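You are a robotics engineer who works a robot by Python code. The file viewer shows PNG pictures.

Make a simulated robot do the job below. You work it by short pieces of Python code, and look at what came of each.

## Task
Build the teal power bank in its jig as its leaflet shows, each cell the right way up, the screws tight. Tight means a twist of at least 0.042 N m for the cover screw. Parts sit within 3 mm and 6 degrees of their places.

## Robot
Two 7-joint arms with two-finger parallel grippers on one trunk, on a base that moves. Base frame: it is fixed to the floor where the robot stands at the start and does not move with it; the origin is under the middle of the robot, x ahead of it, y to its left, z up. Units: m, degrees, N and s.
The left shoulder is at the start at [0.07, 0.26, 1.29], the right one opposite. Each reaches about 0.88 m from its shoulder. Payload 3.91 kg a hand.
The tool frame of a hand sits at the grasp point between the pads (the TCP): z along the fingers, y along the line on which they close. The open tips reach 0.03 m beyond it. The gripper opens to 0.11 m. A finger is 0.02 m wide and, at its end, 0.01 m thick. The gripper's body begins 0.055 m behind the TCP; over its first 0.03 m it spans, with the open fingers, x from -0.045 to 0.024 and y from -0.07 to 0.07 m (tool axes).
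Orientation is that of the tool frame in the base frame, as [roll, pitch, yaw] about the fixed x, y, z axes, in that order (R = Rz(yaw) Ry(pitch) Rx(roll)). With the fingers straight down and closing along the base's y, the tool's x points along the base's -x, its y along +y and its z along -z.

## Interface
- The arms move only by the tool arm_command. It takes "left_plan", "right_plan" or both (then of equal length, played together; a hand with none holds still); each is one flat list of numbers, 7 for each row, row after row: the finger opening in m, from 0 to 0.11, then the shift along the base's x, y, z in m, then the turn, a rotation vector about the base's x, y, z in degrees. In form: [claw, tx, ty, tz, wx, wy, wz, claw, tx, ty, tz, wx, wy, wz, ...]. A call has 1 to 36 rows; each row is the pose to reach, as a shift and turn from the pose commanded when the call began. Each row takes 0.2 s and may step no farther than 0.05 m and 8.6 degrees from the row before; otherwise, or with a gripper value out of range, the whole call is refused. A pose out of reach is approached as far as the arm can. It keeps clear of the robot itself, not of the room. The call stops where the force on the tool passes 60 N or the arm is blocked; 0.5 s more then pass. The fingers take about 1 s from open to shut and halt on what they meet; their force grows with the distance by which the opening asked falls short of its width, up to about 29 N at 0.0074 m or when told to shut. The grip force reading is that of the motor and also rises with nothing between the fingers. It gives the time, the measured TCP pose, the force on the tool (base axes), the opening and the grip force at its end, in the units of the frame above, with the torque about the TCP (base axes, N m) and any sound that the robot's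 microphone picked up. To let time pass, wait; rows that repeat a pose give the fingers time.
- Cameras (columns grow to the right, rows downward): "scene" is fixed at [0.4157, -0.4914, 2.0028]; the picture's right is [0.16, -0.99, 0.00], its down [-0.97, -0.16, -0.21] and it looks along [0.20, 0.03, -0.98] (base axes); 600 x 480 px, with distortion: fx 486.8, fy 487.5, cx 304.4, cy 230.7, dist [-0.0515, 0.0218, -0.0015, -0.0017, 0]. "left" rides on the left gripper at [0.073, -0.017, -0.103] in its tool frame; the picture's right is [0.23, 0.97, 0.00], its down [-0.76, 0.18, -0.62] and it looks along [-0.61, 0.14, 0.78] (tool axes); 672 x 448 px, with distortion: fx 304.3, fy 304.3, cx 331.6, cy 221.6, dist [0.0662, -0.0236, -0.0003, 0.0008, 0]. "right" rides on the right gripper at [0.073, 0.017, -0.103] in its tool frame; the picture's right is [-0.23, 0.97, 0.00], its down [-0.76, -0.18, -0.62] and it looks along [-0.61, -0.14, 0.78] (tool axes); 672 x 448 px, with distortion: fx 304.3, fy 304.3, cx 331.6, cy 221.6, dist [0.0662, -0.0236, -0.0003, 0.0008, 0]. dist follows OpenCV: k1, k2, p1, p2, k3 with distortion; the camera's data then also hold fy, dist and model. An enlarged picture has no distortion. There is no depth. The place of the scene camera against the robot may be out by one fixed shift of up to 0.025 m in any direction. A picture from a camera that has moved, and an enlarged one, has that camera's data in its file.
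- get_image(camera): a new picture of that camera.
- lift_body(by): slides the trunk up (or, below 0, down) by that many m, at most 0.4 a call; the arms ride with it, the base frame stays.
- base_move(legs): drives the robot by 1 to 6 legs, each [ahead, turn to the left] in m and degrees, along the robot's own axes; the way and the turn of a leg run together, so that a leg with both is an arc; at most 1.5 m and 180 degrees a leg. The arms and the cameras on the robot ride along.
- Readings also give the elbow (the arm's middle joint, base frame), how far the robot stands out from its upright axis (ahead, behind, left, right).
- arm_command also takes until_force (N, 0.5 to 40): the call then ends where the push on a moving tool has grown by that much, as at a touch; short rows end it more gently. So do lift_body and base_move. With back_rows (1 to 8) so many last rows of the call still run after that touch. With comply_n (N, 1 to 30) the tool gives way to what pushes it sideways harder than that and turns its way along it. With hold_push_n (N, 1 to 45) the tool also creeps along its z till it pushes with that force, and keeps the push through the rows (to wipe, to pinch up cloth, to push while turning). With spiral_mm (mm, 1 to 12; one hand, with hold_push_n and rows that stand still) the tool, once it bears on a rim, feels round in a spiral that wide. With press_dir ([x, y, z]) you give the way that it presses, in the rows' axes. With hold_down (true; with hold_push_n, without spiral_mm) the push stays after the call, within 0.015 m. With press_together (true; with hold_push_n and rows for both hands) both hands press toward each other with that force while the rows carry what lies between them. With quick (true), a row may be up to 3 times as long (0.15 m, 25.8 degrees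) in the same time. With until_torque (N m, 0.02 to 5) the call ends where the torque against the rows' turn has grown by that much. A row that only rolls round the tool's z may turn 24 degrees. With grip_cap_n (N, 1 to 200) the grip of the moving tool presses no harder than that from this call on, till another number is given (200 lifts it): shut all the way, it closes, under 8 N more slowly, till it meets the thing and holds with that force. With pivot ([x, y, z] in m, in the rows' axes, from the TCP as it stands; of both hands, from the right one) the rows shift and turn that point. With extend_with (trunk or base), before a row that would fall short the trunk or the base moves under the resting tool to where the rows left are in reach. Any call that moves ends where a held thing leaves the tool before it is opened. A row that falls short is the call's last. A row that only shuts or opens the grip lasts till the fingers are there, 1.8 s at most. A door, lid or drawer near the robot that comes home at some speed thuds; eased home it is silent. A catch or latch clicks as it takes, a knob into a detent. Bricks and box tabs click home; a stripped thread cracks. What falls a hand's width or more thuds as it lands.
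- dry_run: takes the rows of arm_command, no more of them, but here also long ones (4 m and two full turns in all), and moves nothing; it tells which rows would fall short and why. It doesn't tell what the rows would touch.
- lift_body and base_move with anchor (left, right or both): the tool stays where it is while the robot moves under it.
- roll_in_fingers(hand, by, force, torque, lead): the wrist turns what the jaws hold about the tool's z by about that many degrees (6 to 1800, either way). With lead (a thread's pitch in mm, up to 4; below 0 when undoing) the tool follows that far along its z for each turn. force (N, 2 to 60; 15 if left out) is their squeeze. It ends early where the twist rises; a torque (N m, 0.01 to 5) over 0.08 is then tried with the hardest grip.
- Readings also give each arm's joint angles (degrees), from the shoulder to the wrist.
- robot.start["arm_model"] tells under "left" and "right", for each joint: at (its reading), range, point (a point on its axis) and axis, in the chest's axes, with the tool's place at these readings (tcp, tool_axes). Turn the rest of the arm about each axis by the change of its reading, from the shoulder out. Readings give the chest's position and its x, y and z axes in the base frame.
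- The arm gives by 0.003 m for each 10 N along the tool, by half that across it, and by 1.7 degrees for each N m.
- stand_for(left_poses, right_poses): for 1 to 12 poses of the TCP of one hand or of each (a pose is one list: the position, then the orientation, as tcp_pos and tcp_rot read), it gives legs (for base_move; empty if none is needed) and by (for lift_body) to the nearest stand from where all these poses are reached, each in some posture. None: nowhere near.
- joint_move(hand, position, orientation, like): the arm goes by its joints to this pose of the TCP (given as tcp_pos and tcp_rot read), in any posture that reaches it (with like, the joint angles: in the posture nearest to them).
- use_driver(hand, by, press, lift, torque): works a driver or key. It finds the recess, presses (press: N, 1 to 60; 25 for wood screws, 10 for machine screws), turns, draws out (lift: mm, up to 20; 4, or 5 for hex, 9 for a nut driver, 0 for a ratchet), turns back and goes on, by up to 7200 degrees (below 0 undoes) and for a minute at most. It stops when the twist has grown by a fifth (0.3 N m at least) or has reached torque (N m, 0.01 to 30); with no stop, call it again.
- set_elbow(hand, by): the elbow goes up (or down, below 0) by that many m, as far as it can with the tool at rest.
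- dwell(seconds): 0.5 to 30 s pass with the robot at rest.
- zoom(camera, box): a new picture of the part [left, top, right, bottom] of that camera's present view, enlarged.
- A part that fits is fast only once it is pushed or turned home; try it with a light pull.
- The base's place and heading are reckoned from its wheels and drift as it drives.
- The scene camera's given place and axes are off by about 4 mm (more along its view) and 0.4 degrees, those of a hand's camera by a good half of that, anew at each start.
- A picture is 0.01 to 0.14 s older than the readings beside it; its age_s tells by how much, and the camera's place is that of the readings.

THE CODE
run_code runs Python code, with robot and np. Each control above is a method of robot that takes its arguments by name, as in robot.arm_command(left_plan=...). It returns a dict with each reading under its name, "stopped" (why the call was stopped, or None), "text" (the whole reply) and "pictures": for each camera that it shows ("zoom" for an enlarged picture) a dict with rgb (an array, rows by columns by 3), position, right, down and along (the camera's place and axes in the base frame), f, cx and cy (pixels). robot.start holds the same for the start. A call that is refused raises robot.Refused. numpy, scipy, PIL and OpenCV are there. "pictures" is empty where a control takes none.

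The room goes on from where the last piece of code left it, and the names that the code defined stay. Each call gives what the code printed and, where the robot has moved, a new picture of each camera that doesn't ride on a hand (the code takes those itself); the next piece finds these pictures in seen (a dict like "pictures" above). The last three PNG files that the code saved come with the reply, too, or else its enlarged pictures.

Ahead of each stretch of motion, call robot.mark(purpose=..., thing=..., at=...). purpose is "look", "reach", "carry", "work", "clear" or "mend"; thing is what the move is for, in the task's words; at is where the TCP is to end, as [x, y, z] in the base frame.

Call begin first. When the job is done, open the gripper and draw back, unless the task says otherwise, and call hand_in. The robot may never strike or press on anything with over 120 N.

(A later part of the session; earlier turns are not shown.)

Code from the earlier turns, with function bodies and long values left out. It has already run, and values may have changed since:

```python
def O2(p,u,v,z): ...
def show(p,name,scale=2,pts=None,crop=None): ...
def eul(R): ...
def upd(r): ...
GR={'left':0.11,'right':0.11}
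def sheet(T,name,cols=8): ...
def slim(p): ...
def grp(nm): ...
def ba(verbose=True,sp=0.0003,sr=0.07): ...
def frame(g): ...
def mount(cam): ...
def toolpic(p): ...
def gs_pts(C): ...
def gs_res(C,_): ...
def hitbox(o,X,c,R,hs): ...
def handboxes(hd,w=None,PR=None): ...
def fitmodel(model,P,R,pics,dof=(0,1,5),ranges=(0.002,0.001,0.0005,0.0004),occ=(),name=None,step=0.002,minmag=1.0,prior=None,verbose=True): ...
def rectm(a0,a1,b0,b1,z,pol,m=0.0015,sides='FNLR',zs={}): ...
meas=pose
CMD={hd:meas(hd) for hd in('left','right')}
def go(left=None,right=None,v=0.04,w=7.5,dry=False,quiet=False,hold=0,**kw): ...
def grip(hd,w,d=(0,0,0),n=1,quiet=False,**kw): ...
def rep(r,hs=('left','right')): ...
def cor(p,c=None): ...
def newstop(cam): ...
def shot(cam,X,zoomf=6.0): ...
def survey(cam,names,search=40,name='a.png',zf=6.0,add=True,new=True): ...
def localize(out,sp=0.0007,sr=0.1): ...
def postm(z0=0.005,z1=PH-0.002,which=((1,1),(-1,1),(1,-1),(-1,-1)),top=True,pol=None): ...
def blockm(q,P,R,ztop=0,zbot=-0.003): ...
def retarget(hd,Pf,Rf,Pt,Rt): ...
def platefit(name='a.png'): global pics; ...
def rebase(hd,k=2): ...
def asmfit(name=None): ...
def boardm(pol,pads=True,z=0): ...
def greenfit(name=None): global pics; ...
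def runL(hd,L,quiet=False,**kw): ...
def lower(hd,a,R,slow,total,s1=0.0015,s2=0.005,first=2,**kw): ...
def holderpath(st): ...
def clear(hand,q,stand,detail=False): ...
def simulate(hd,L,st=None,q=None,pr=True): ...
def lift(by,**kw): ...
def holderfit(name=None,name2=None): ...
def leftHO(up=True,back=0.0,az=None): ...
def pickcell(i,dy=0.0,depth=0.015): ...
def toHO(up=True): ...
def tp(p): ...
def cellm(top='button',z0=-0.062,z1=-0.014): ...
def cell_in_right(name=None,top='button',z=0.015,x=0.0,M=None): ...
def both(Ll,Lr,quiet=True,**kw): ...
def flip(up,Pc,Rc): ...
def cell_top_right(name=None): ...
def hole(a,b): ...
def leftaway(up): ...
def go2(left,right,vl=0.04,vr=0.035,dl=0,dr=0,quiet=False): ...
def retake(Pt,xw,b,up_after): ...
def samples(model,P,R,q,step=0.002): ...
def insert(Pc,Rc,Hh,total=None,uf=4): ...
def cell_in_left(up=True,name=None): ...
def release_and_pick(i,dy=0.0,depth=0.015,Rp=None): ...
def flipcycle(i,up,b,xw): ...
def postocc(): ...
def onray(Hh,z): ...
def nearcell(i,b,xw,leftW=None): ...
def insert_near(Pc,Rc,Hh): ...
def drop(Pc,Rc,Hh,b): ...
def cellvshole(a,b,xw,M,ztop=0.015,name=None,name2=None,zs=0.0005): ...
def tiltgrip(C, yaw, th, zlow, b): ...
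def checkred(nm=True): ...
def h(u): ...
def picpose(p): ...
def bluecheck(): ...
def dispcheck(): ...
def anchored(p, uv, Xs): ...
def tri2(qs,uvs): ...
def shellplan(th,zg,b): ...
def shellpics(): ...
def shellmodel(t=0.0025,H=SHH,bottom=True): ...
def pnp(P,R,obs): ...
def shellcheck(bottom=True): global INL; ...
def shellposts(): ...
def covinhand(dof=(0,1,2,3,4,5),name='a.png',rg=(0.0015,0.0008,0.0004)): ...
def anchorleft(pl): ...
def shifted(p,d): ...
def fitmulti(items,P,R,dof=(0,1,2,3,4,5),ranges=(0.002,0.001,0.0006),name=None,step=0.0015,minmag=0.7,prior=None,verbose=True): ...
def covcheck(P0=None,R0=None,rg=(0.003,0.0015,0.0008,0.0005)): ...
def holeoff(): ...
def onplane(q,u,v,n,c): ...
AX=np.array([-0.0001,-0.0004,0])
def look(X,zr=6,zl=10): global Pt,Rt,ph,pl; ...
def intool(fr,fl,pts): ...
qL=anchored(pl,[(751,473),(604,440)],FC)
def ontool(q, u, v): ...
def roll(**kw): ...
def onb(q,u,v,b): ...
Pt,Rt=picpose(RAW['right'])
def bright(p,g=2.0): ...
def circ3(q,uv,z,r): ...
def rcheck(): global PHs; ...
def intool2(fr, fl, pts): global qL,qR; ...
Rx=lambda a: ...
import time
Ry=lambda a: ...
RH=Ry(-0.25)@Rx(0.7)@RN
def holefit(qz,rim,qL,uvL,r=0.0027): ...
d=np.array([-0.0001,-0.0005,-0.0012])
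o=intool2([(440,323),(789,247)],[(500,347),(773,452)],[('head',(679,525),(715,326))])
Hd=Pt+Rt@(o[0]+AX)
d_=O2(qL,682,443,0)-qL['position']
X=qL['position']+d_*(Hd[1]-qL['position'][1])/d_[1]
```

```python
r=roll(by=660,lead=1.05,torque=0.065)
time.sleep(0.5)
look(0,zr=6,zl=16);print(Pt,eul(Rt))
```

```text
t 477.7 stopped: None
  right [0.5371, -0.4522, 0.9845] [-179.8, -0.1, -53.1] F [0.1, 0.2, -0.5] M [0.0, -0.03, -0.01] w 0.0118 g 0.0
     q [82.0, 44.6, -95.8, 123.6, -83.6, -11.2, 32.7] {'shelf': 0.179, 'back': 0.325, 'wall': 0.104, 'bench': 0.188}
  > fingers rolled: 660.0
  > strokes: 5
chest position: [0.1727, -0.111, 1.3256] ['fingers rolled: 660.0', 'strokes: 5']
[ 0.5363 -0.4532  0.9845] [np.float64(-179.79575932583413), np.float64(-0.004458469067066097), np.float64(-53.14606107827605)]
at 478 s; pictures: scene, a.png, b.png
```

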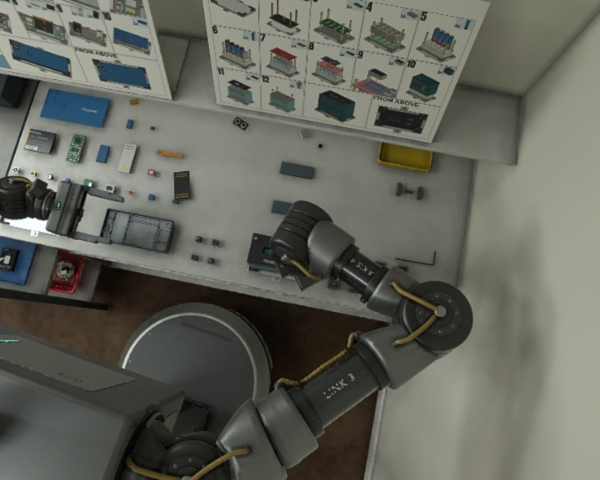

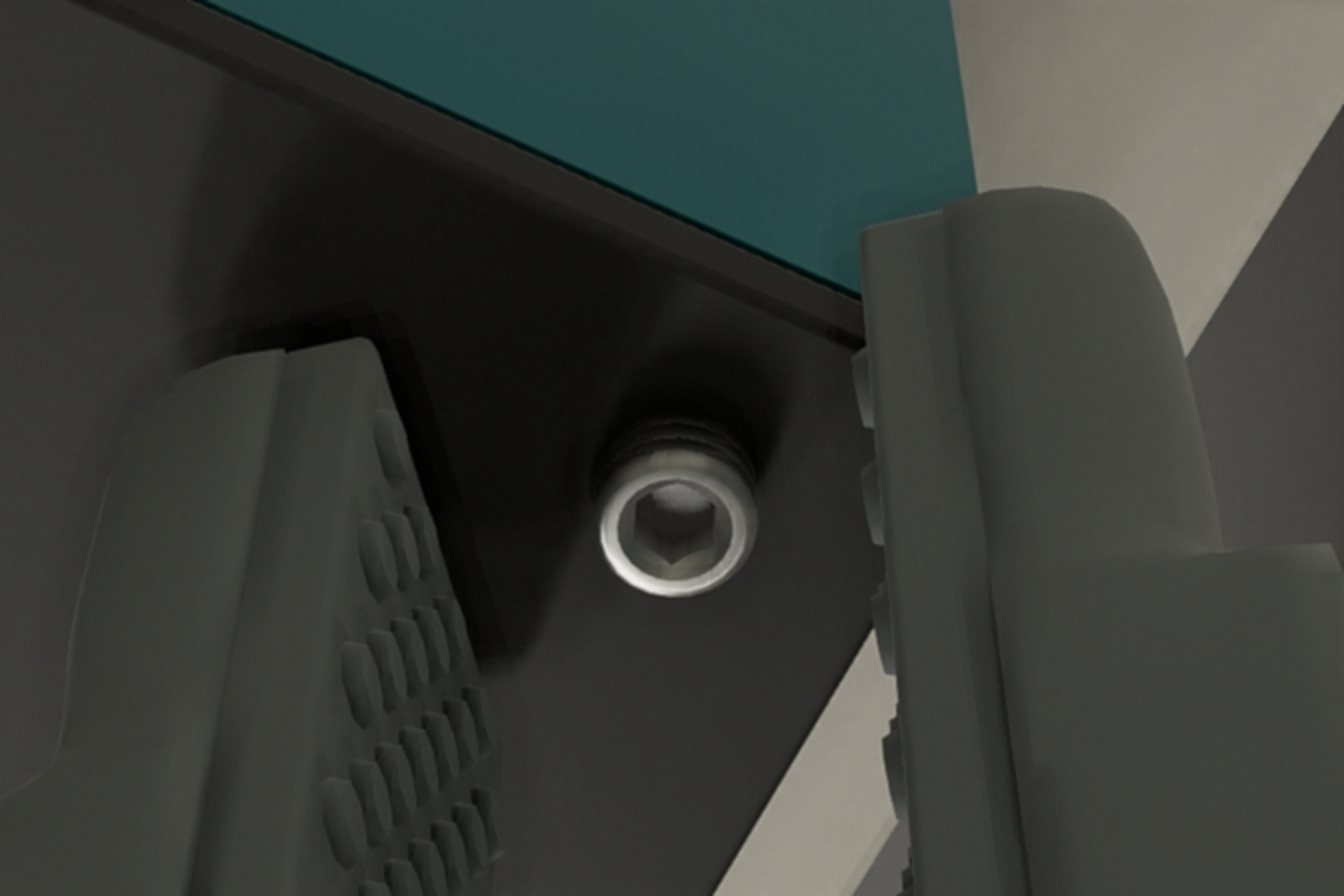

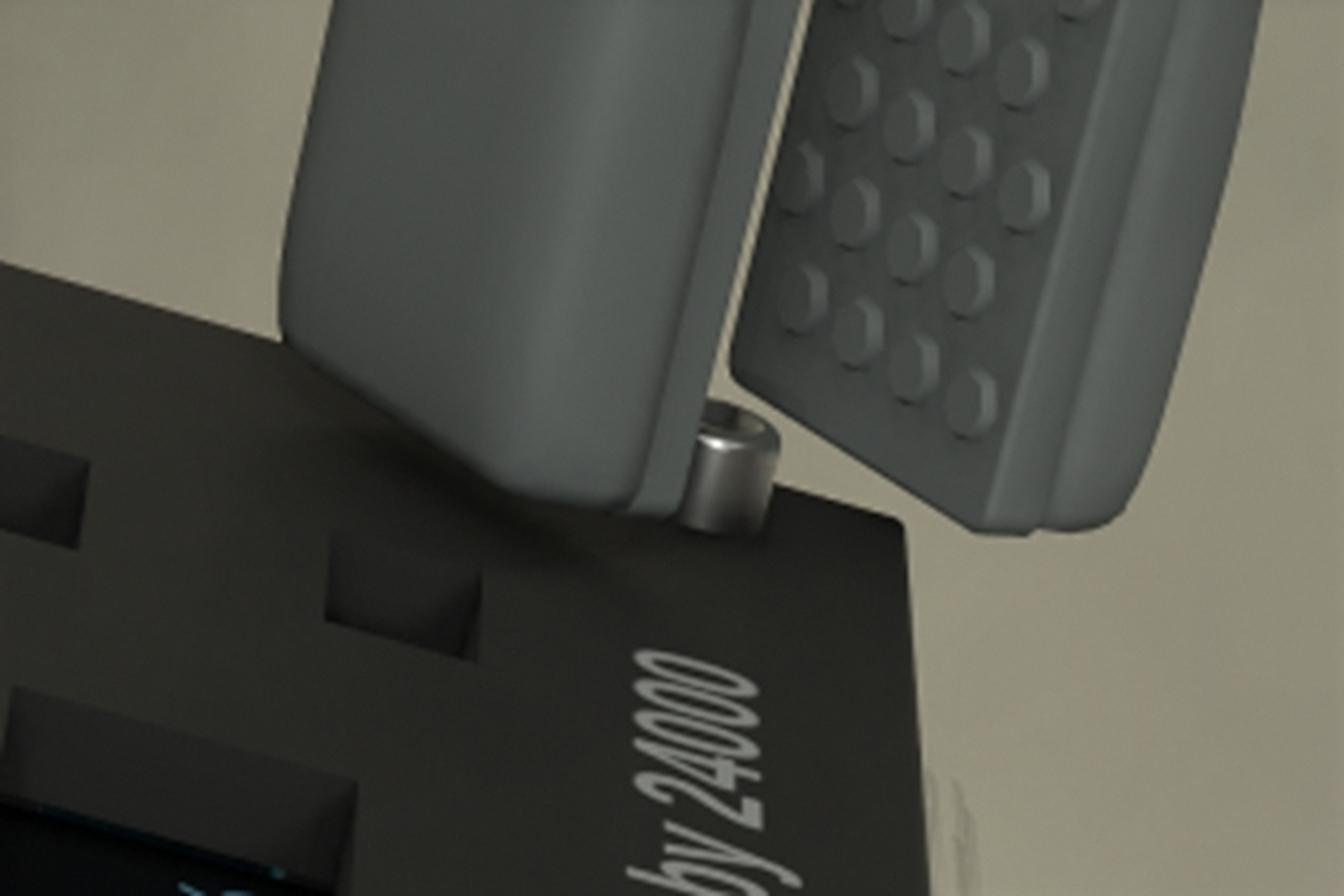

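```python
look(0,zr=6,zl=16)
p_=shot('left',np.array([0.5372,-0.452,0.954]),36);p_['rgb']=bright(p_,2.2);show(p_,'c.png',2)
print(r['text'])
```

```text
time: 477.7
left_tcp_pos: [0.5708, -0.0194, 0.9855]
left_tcp_rot: [178.5, -82.3, -90.8]
left_ft_force: [-0.1, -0.1, 0.0]
left_mean force: [0.01, 0.02, 0.03]
left_moment: [0.03, 0.0, 0.0]
left_width: 0.0837
left_grip_force: 0.1
left_joint angles: [51.5, 59.2, -103.6, 113.5, 7.7, 25.8, -134.9]
left_elbow: [0.4962, 0.4151, 1.1798]
right_tcp_pos: [0.5371, -0.4522, 0.9845]
right_tcp_rot: [-179.8, -0.1, -53.1]
right_ft_force: [0.1, 0.2, -0.5]
right_mean force: [-0.09, 0.07, -0.1]
right_moment: [0.0, -0.03, -0.01]
right_width: 0.0118
right_grip_force: 0.0
right_joint angles: [82.0, 44.6, -95.8, 123.6, -83.6, -11.2, 32.7]
right_elbow: [0.4459, -0.6657, 1.2812]
trunk travel left (down, up): [-0.834, 0.106]
robot x, y, heading: [0.1729, -0.1092, -9.0]
stands out: [0.482, 0.284, 0.644, 0.572]
chest position: [0.1727, -0.111, 1.3256]
chest axes: [[0.9875, -0.1579, -0.0002], [0.1579, 0.9875, 0.0], [0.0002, 0.0, 1.0]]
fingers rolled: 660.0
strokes: 5
at 478 s; pictures: a.png, b.png, c.png
```

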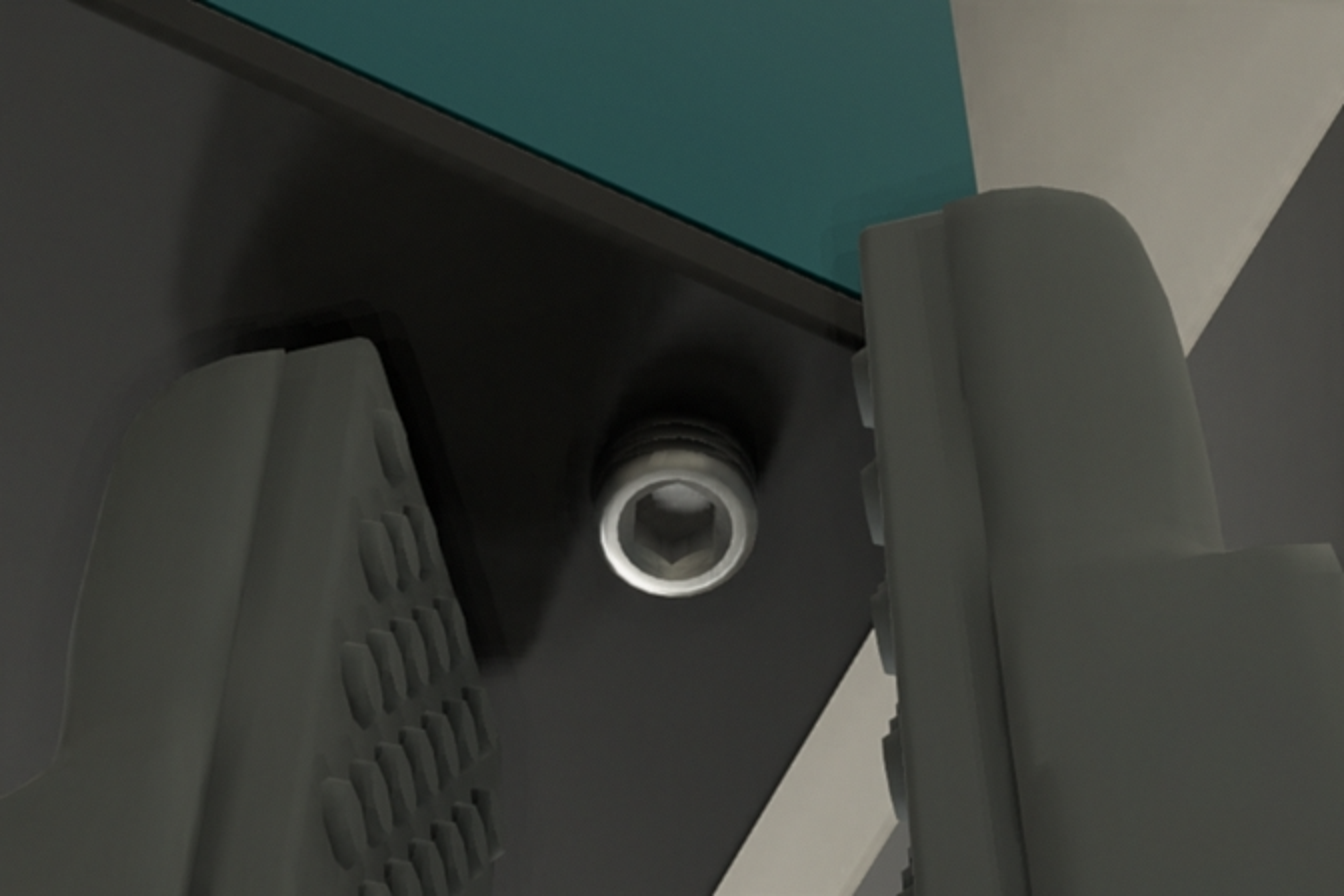

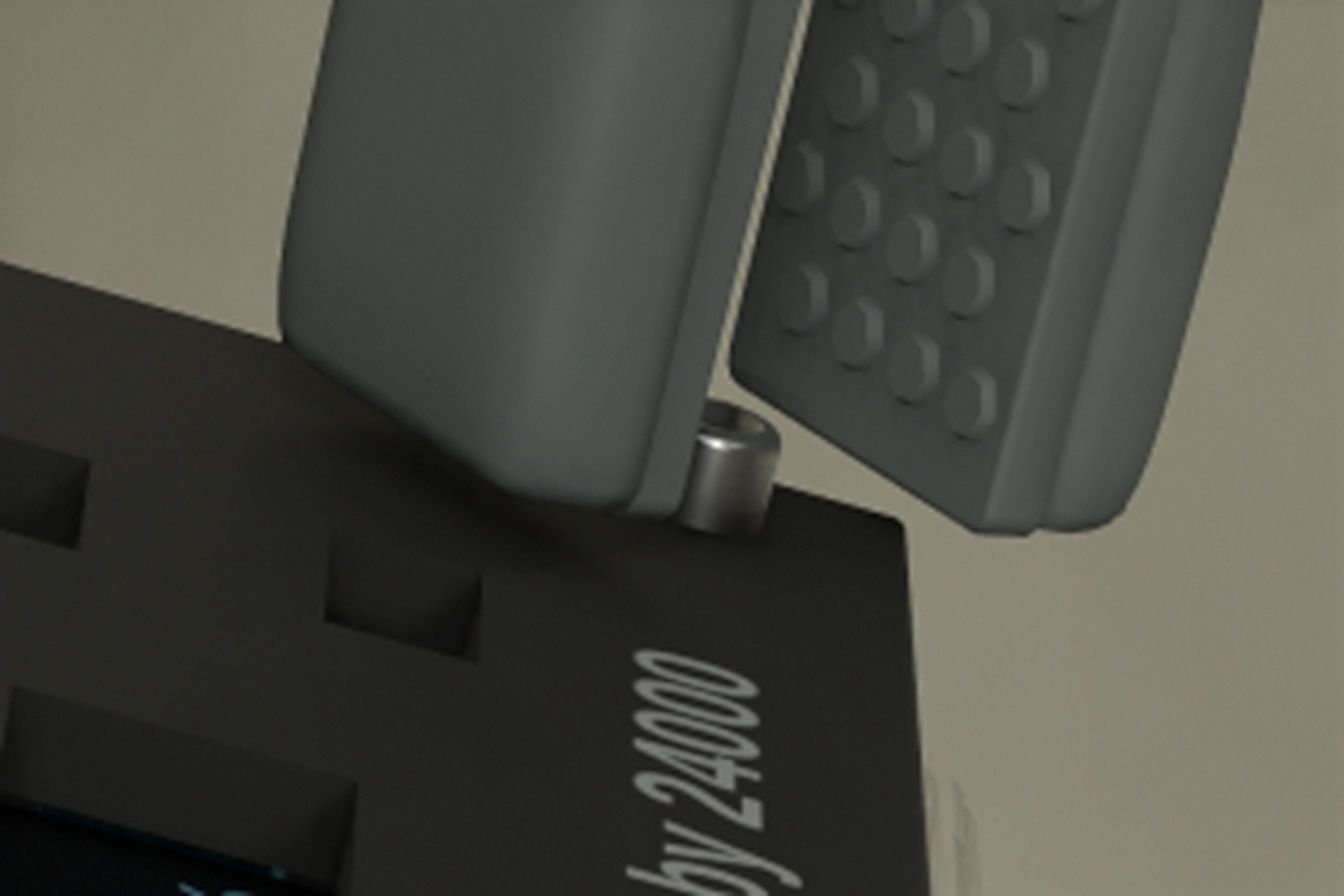

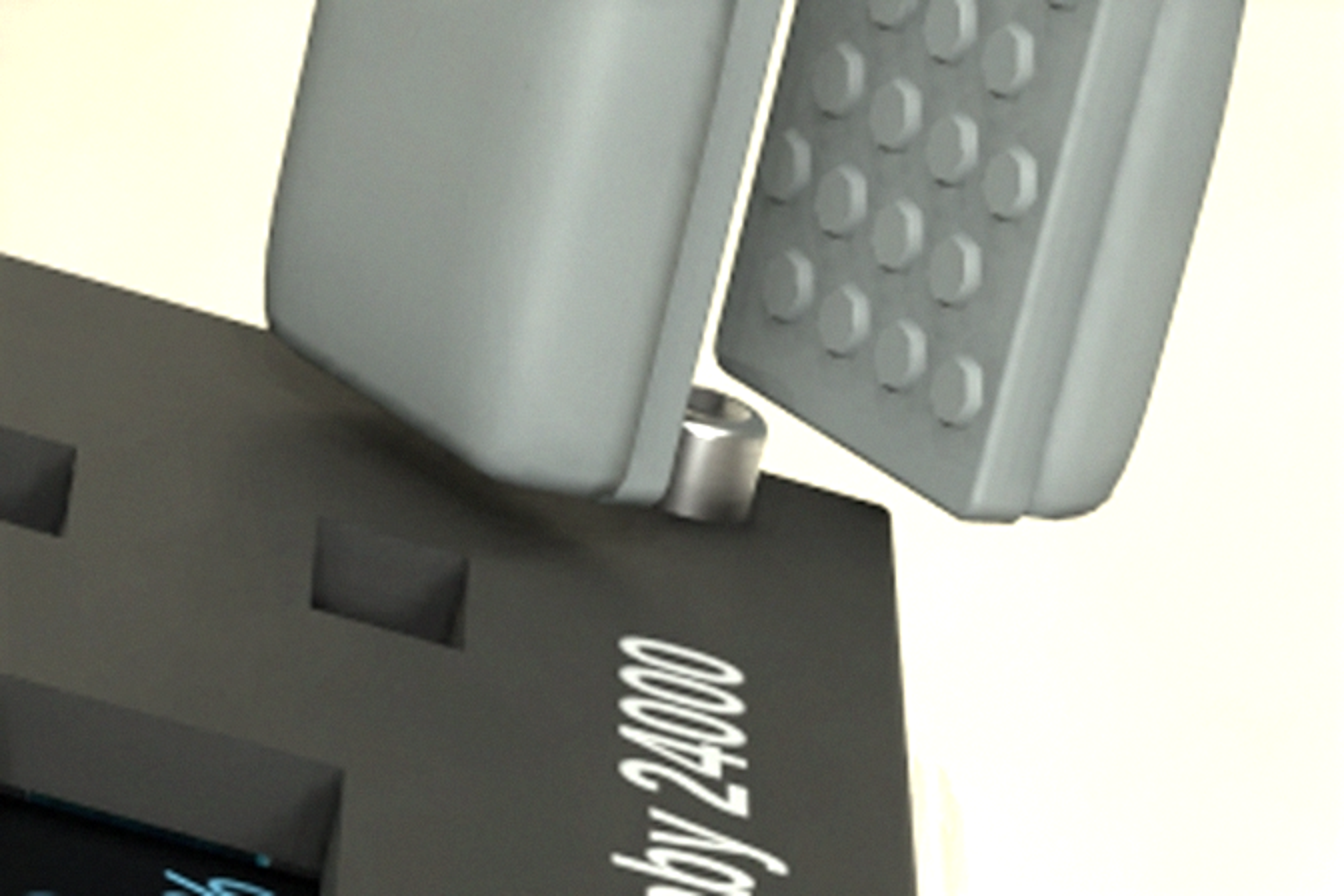

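```python
o=intool2([(372,338),(862,230)],[(677,519),(975,533)],[('head',(678,529),(714,421))])
Hd=Pt+Rt@(o[0]+AX);d_=O2(qL,682,506,0)-qL['position'];X=qL['position']+d_*(Hd[1]-qL['position'][1])/d_[1];print('head over cover',(Hd[2]-X[2])*1e3,'tips over cover',(Hd[2]-X[2]+o[0][2]-0.0298)*1e3)
```

```text
corners [[9.87, -9.9, 29.8], [9.91, 9.32, 29.8]]
left shift [-0.13 -0.23  0.  ]
head [-0.46  0.31 28.78]
head over cover 3.5801682536656942 tips over cover 2.561089939919825
at 478 s; pictures: none, as the robot has not moved
```

```python
def resetcmd():
    P,R=meas('right');CMD['right']=(P-[0.002,0,0],Ry(-0.25)@Rx(0.0)@R)
r=upd(robot.arm_command(right_plan=[0.0118,0,0,-0.0009,0,0,0]));rep(r,('right',))
r=roll(by=200,lead=0.5,torque=0.065,force=20)
time.sleep(0.5)
look(0,zr=6,zl=16);print(Pt,eul(Rt))
```

```text
t 478.3 stopped: None
  right [0.5357, -0.4525, 0.9826] [-179.8, -0.2, -53.1] F [0.3, -0.9, 0.3] M [-0.01, -0.02, 0.0] w 0.0118 g 0.1
     q [83.0, 44.5, -97.6, 123.5, -82.3, -11.2, 32.6] {'shelf': 0.179, 'back': 0.325, 'wall': 0.105, 'bench': 0.186}
t 494.8 stopped: None
  right [0.5359, -0.4528, 0.9821] [-179.9, -0.1, -72.9] F [0.9, 0.0, 0.3] M [0.01, -0.02, -0.03] w 0.0126 g 0.1
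     q [81.5, 44.6, -95.7, 123.3, -83.5, -11.7, 52.1] {'shelf': 0.179, 'back': 0.325, 'wall': 0.106, 'bench': 0.185}
  > fingers rolled: 200.0
  > strokes: 3
chest position: [0.1723, -0.1098, 1.3256] ['fingers rolled: 200.0', 'strokes: 3']
[ 0.5368 -0.4528  0.9819] [np.float64(-179.77546449235396), np.float64(-0.061692920907987524), np.float64(-72.90679054832513)]
at 495 s; pictures: scene, a.png, b.png
```

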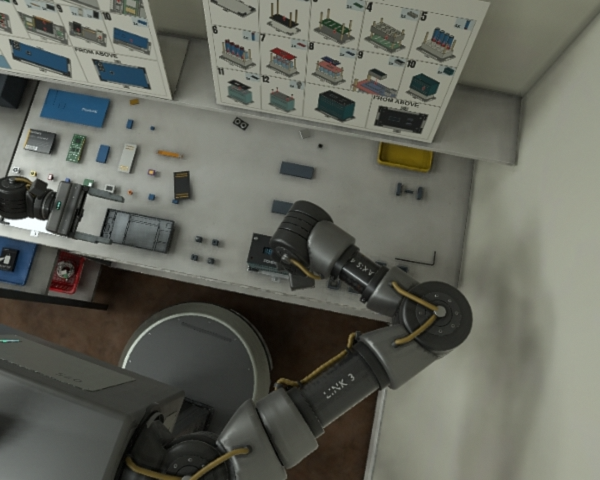

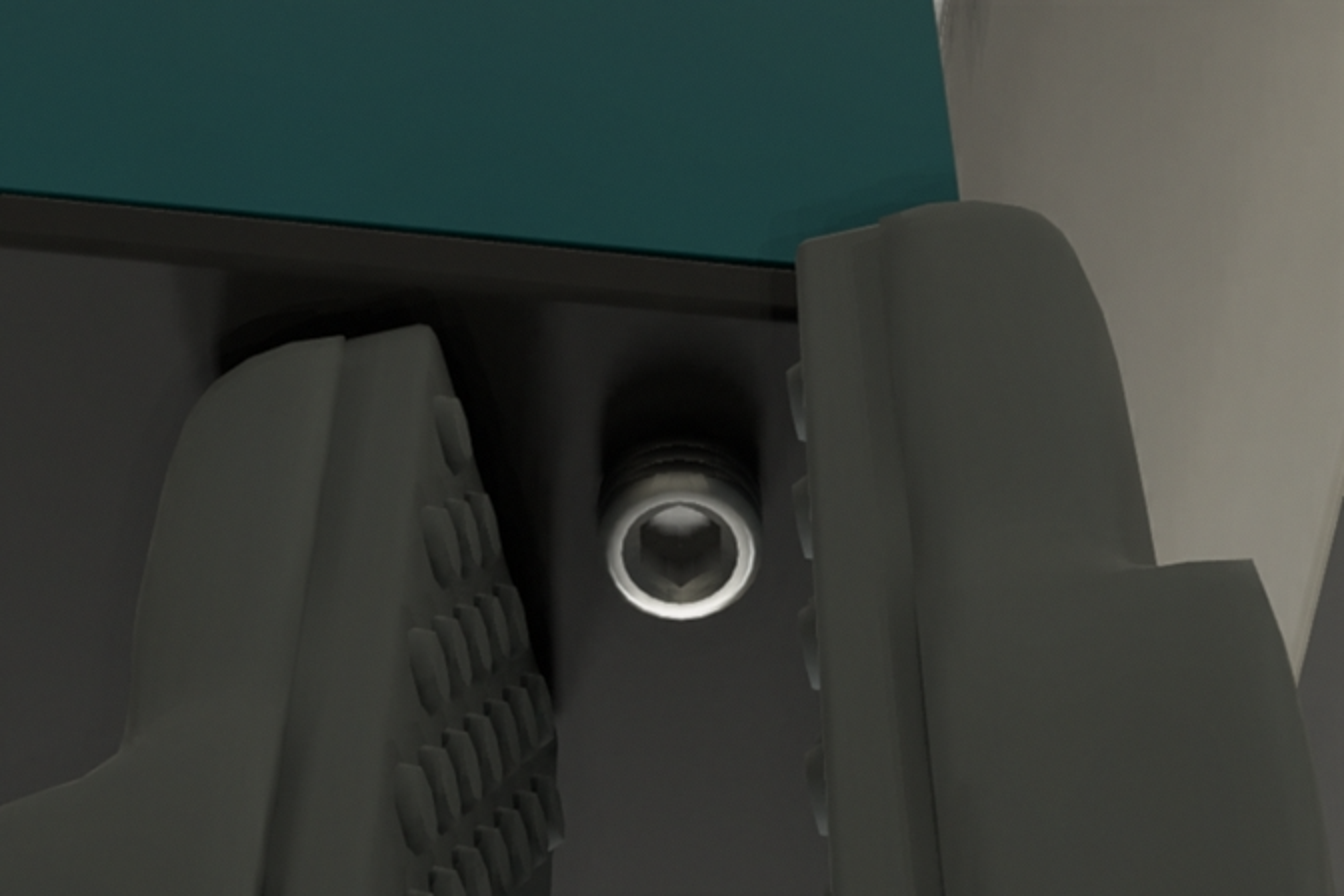

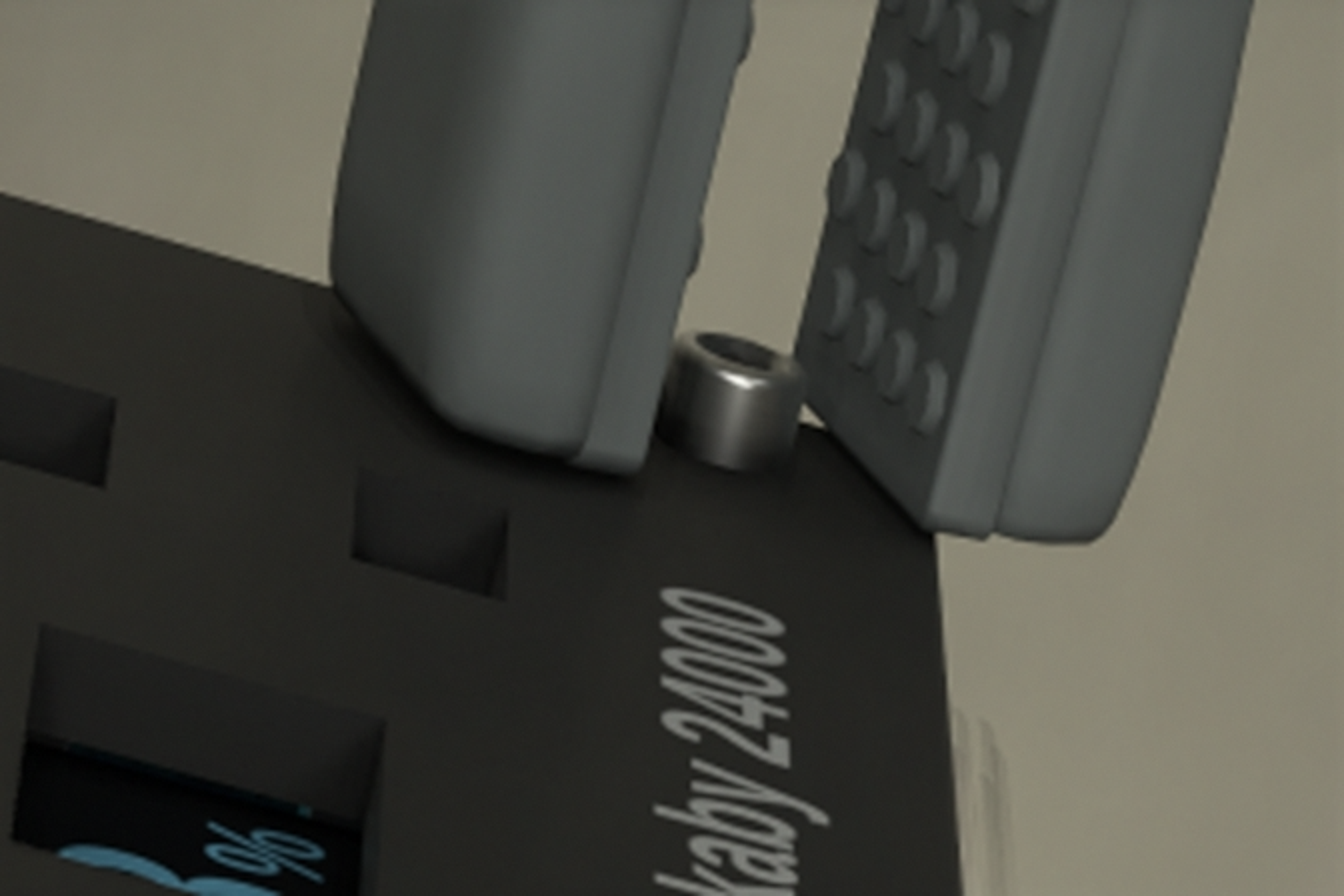

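```python
o=intool2([(432,324),(797,243)],[(638,473),(925,527)],[('head',(681,553),(740,354))])
p_=shot('scene',np.array([0.555,-0.22,0.86]),6)
z=robot.zoom(camera='scene',box=[215,65,315,125])['pictures']['zoom'];show(z,'c.png',2)
z2=robot.zoom(camera='scene',box=[385,235,455,285])['pictures']['zoom'];show(z2,'b.png',2)
```

```text
corners [[9.9, -7.5, 29.8], [9.95, 6.82, 29.8]]
left shift [0.75 3.57 0.  ]
head [-0.29  0.38 26.78]
at 495 s; pictures: c.png, b.png
```

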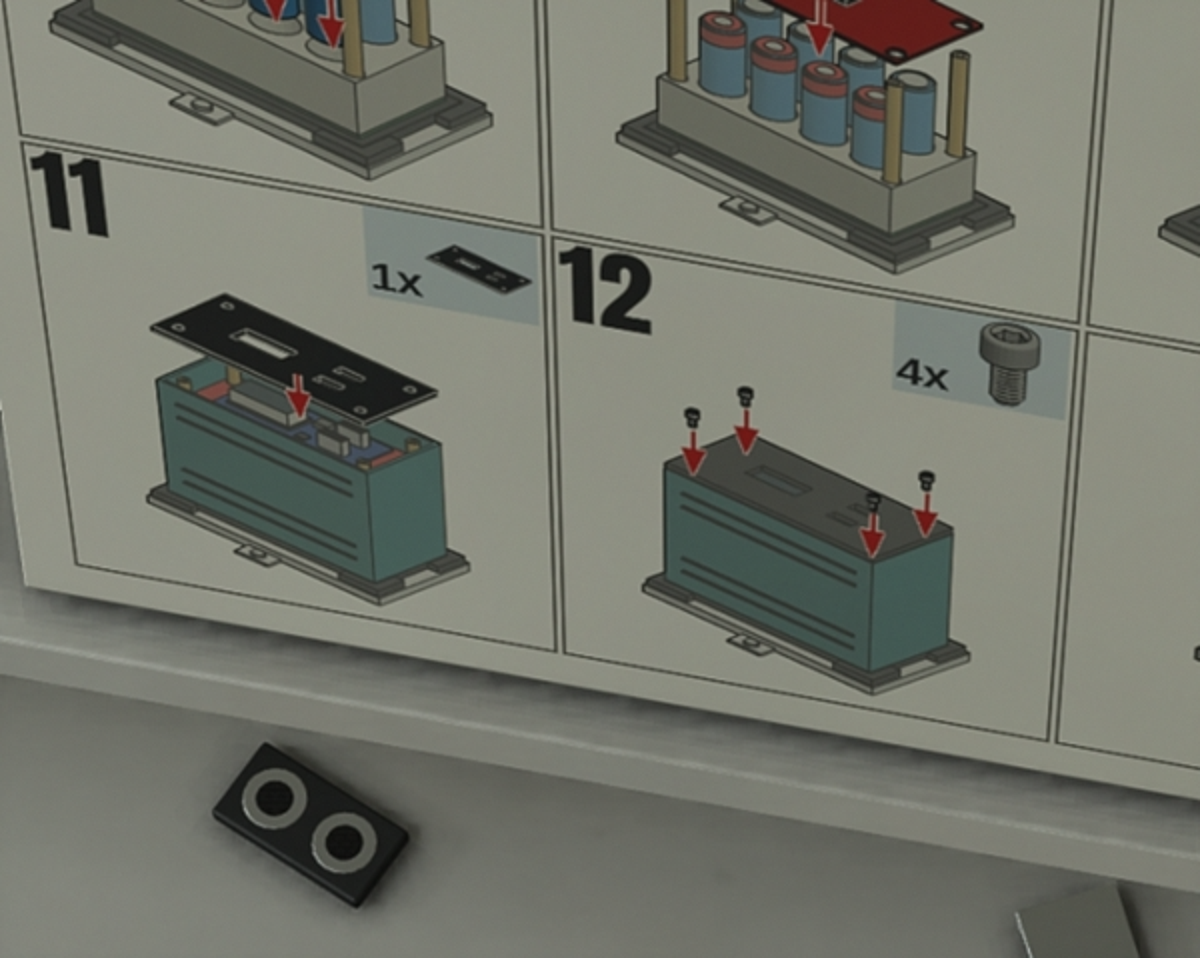

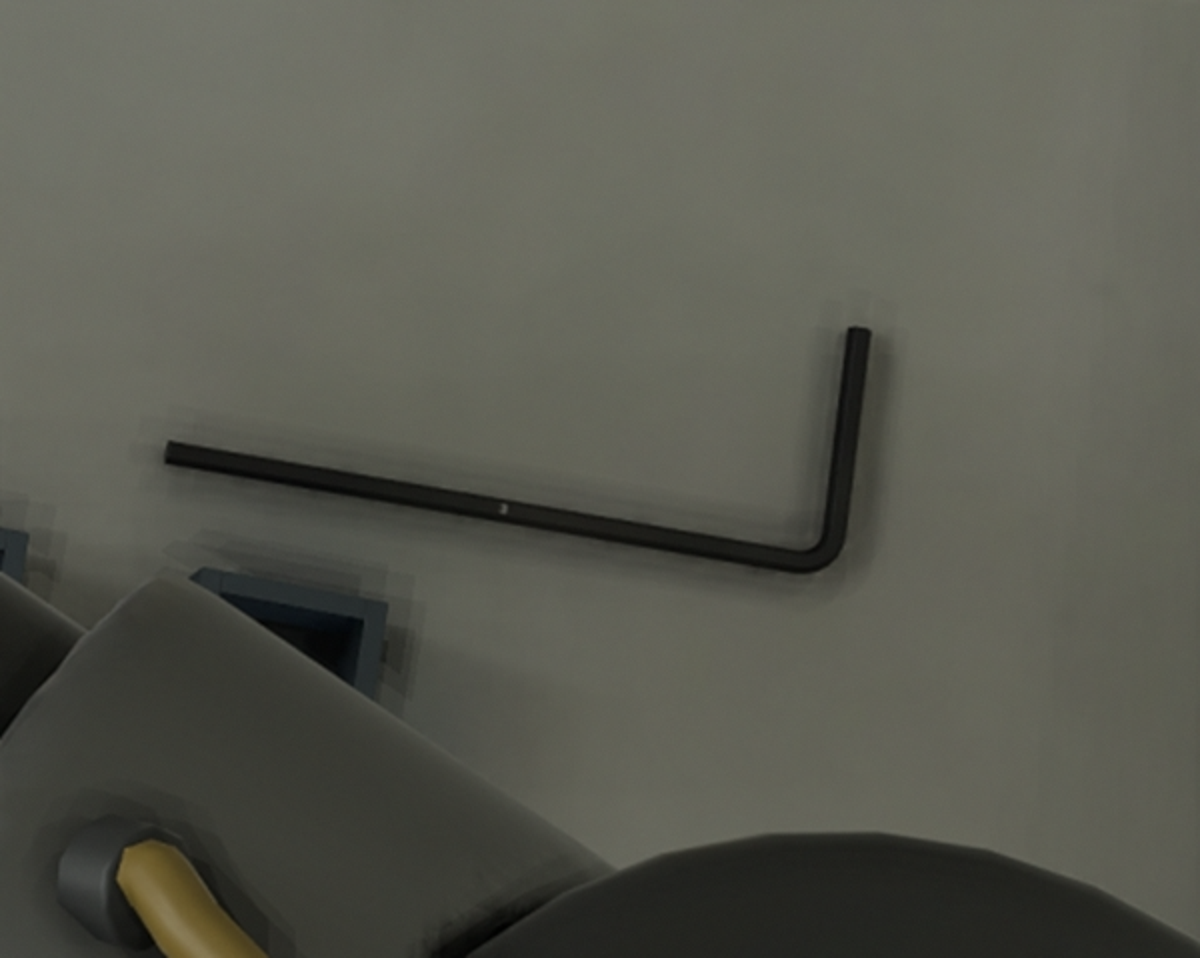

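```python
ax=RH[:,2];up=[0,0,0.0005]
def twist(total,step=4,tq=0.06,up=(0,0,0),w0=None):
    pl_=([w0,*up,0,0,0] if w0 else [])+[0.0,*up,0,0,0]
    for a in np.arange(step,total+1e-6,step): pl_+=[0.0,*up,*(ax*a)]
    r=upd(robot.arm_command(right_plan=[float(x) for x in pl_],until_torque=tq));rep(r,('right',));GR['right']=0.0;return r
r=twist(72,4,0.06,up,0.0126)
print(r['text'])
look(0,zr=6,zl=16)
```

```text
t 498.3 stopped: stopped in row 9 (right hand): the torque grew by the amount asked; the commanded pose is now the measured one
  right [0.5371, -0.452, 0.983] [-179.8, -0.1, -96.5] F [0.6, -0.5, 1.1] M [0.01, 0.03, -0.01] w 0.0051 g 28.8
     q [90.0, 43.3, -108.3, 123.7, -74.7, -10.2, 76.4] {'shelf': 0.179, 'back': 0.325, 'wall': 0.11, 'bench': 0.186}
time: 498.3
left_tcp_pos: [0.5707, -0.0194, 0.9855]
left_tcp_rot: [178.5, -82.2, -90.8]
left_ft_force: [-0.1, -0.7, -0.2]
left_moment: [0.04, 0.0, 0.03]
left_width: 0.0837
left_grip_force: 0.1
left_joint angles: [51.5, 59.1, -103.6, 113.5, 7.7, 25.8, -135.0]
left_elbow: [0.4962, 0.4151, 1.1798]
right_tcp_pos: [0.5371, -0.452, 0.983]
right_tcp_rot: [-179.8, -0.1, -96.5]
right_ft_force: [0.6, -0.5, 1.1]
right_moment: [0.01, 0.03, -0.01]
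right_width: 0.0051
right_grip_force: 28.8
right_joint angles: [90.0, 43.3, -108.3, 123.7, -74.7, -10.2, 76.4]
right_elbow: [0.4561, -0.6575, 1.3136]
right joints allow a turn about the tool's z of: [90.0, -250.0]
trunk travel left (down, up): [-0.835, 0.105]
robot x, y, heading: [0.1729, -0.1092, -9.0]
stands out: [0.481, 0.284, 0.644, 0.573]
chest position: [0.1725, -0.1103, 1.3254]
chest axes: [[0.9874, -0.1579, -0.0001], [0.1579, 0.9874, 0.0], [0.0001, 0.0, 1.0]]
stopped in row 9 (right hand): the torque grew by the amount asked; the commanded pose is now the measured one
at 498 s; pictures: scene, a.png, b.png
```

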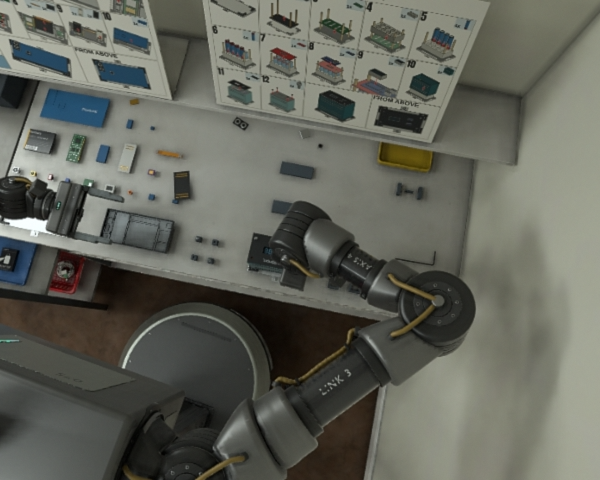

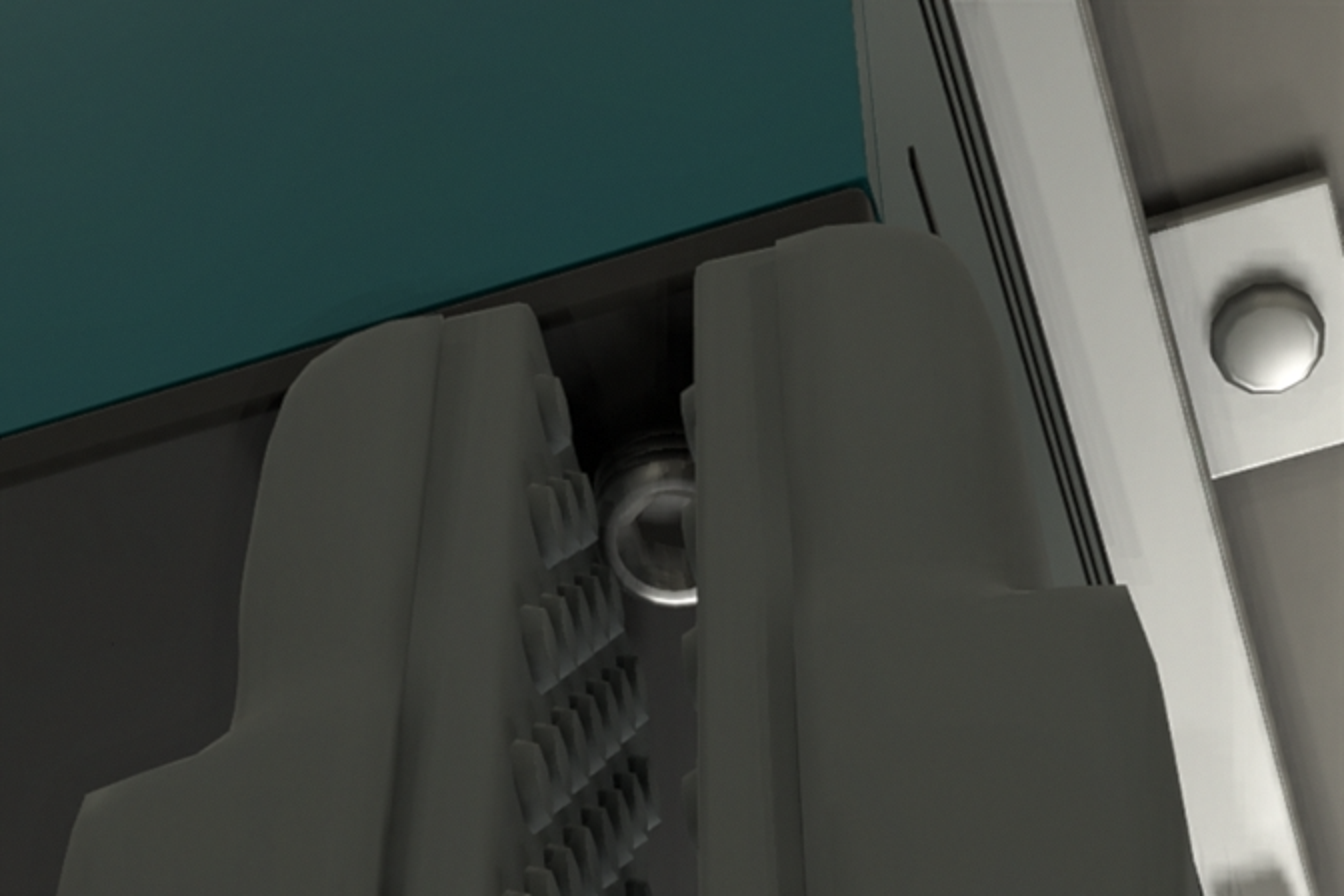

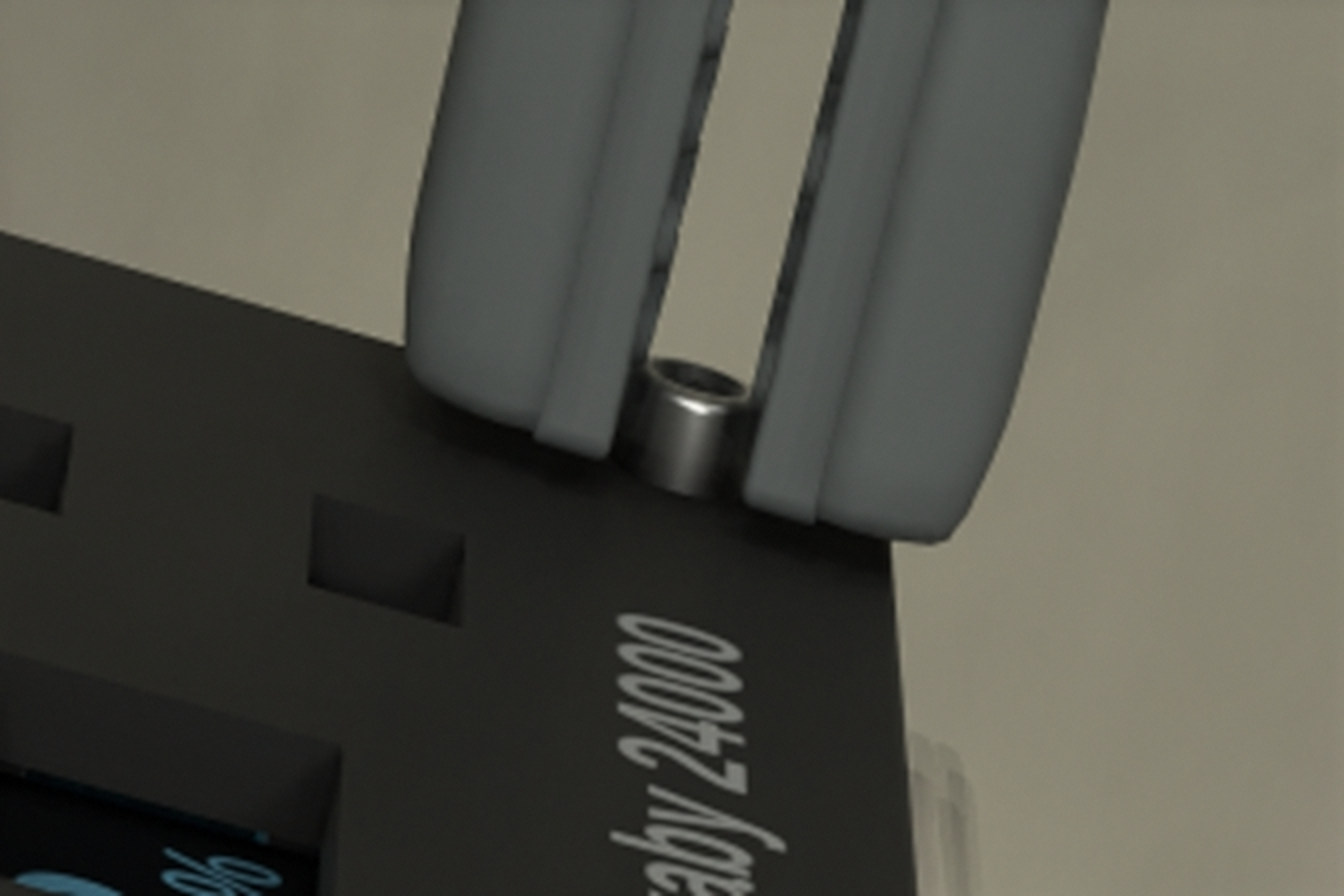

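```python
o=intool2([(526,302),(696,265)],[(606,459),(745,499)],[('head',(679,541),(697,379))])
pz=shot('right',Pt+Rt@[0.0,0,0.028],16);im=dict(pz);im['rgb']=bright(pz,3.5);show(im,'a.png',2)
p_=shot('left',np.array([0.5372,-0.452,0.954]),16);p_['rgb']=bright(p_,3.0);show(p_,'b.png',2)
```

```text
corners [[9.96, -3.76, 29.8], [9.96, 2.91, 29.8]]
left shift [1.14 3.16 0.  ]
head [-0.39 -0.01 27.97]
at 498 s; pictures: a.png, b.png
```

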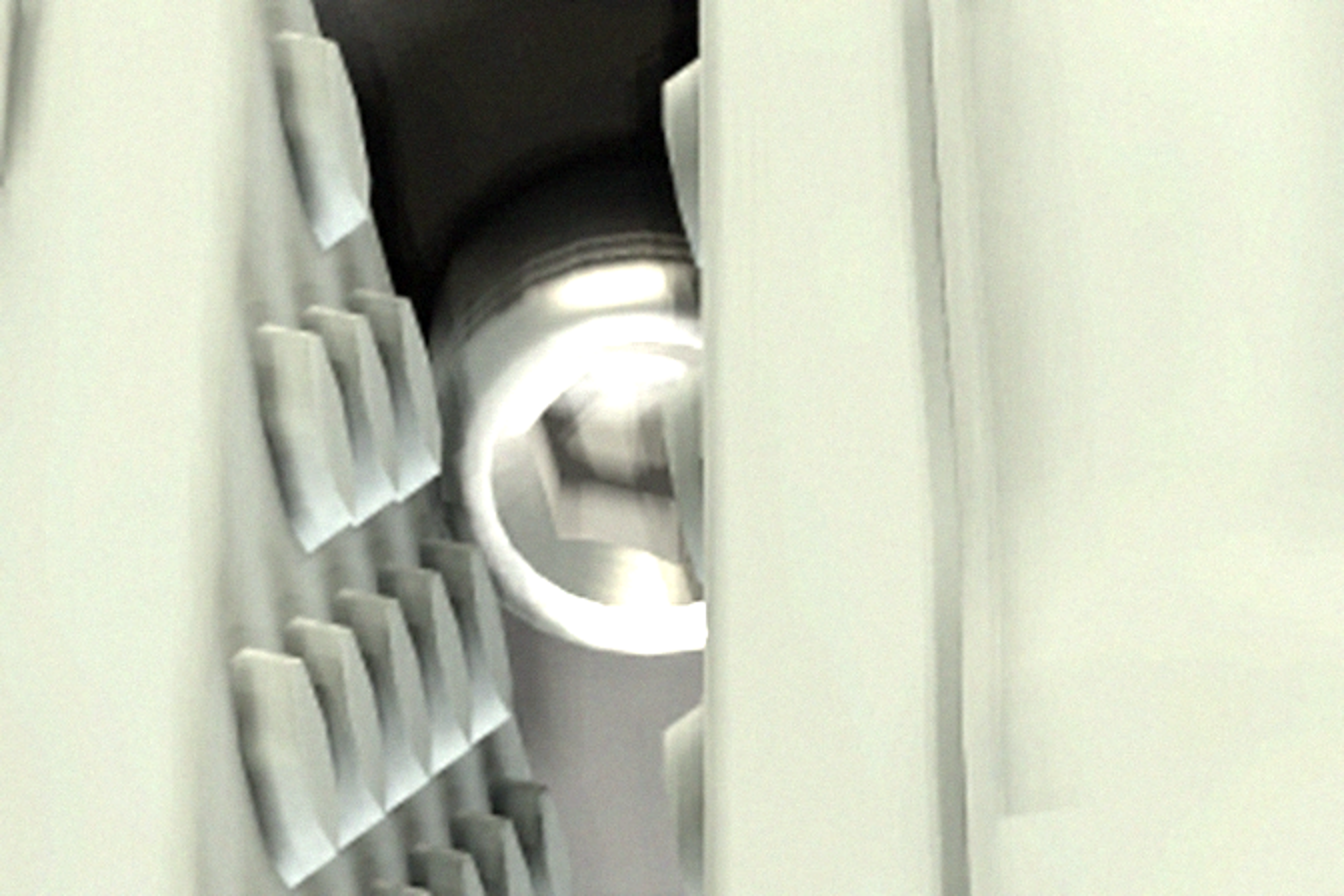

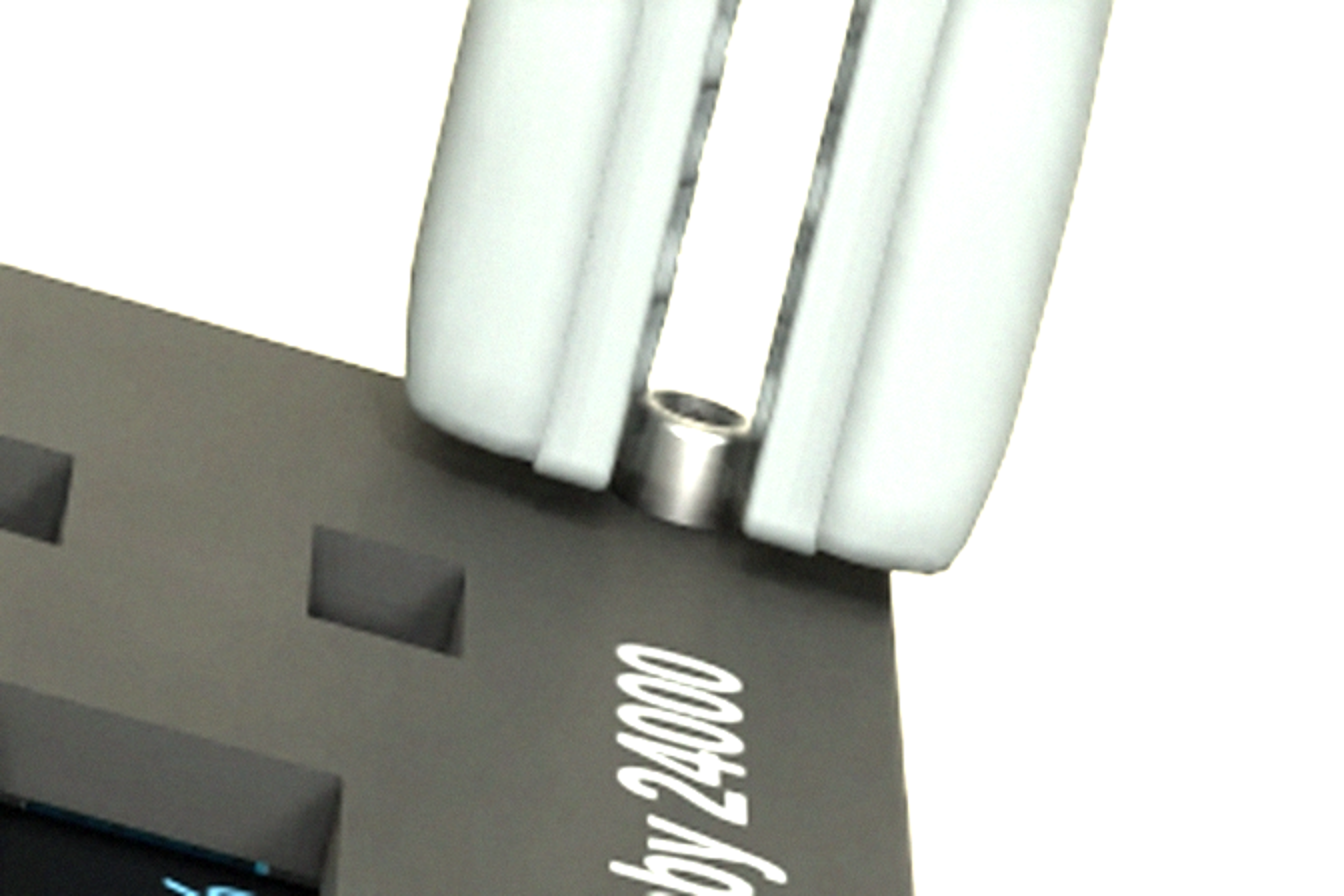

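```python
r=roll(by=70,lead=0.3,torque=0.055,force=30)
print(r['text'].split('chest axes')[1])
time.sleep(0.5)
look(0,zr=6,zl=16)
```

```text
t 507.9 stopped: the twist at the wrist rose to the torque asked for
  right [0.537, -0.4518, 0.9833] [179.9, -0.1, -105.7] F [-0.3, -0.8, 0.7] M [-0.05, 0.0, 0.03] w 0.0116 g 0.0
     q [89.2, 43.4, -106.9, 123.6, -75.8, -10.1, 85.6] {'shelf': 0.179, 'back': 0.325, 'wall': 0.109, 'bench': 0.187}
  > fingers rolled: 2.0
  > strokes: 2
  > stopped: the twist at the wrist rose to the torque asked for
chest position: [0.1726, -0.1104, 1.3254] ['fingers rolled: 2.0', 'strokes: 2', 'stopped: the twist at the wrist rose to the torque asked for']
: [[0.9875, -0.1579, -0.0001], [0.1579, 0.9875, 0.0], [0.0001, 0.0, 1.0]]
fingers rolled: 2.0
strokes: 2
stopped: the twist at the wrist rose to the torque asked for
at 508 s; pictures: scene, a.png, b.png
```

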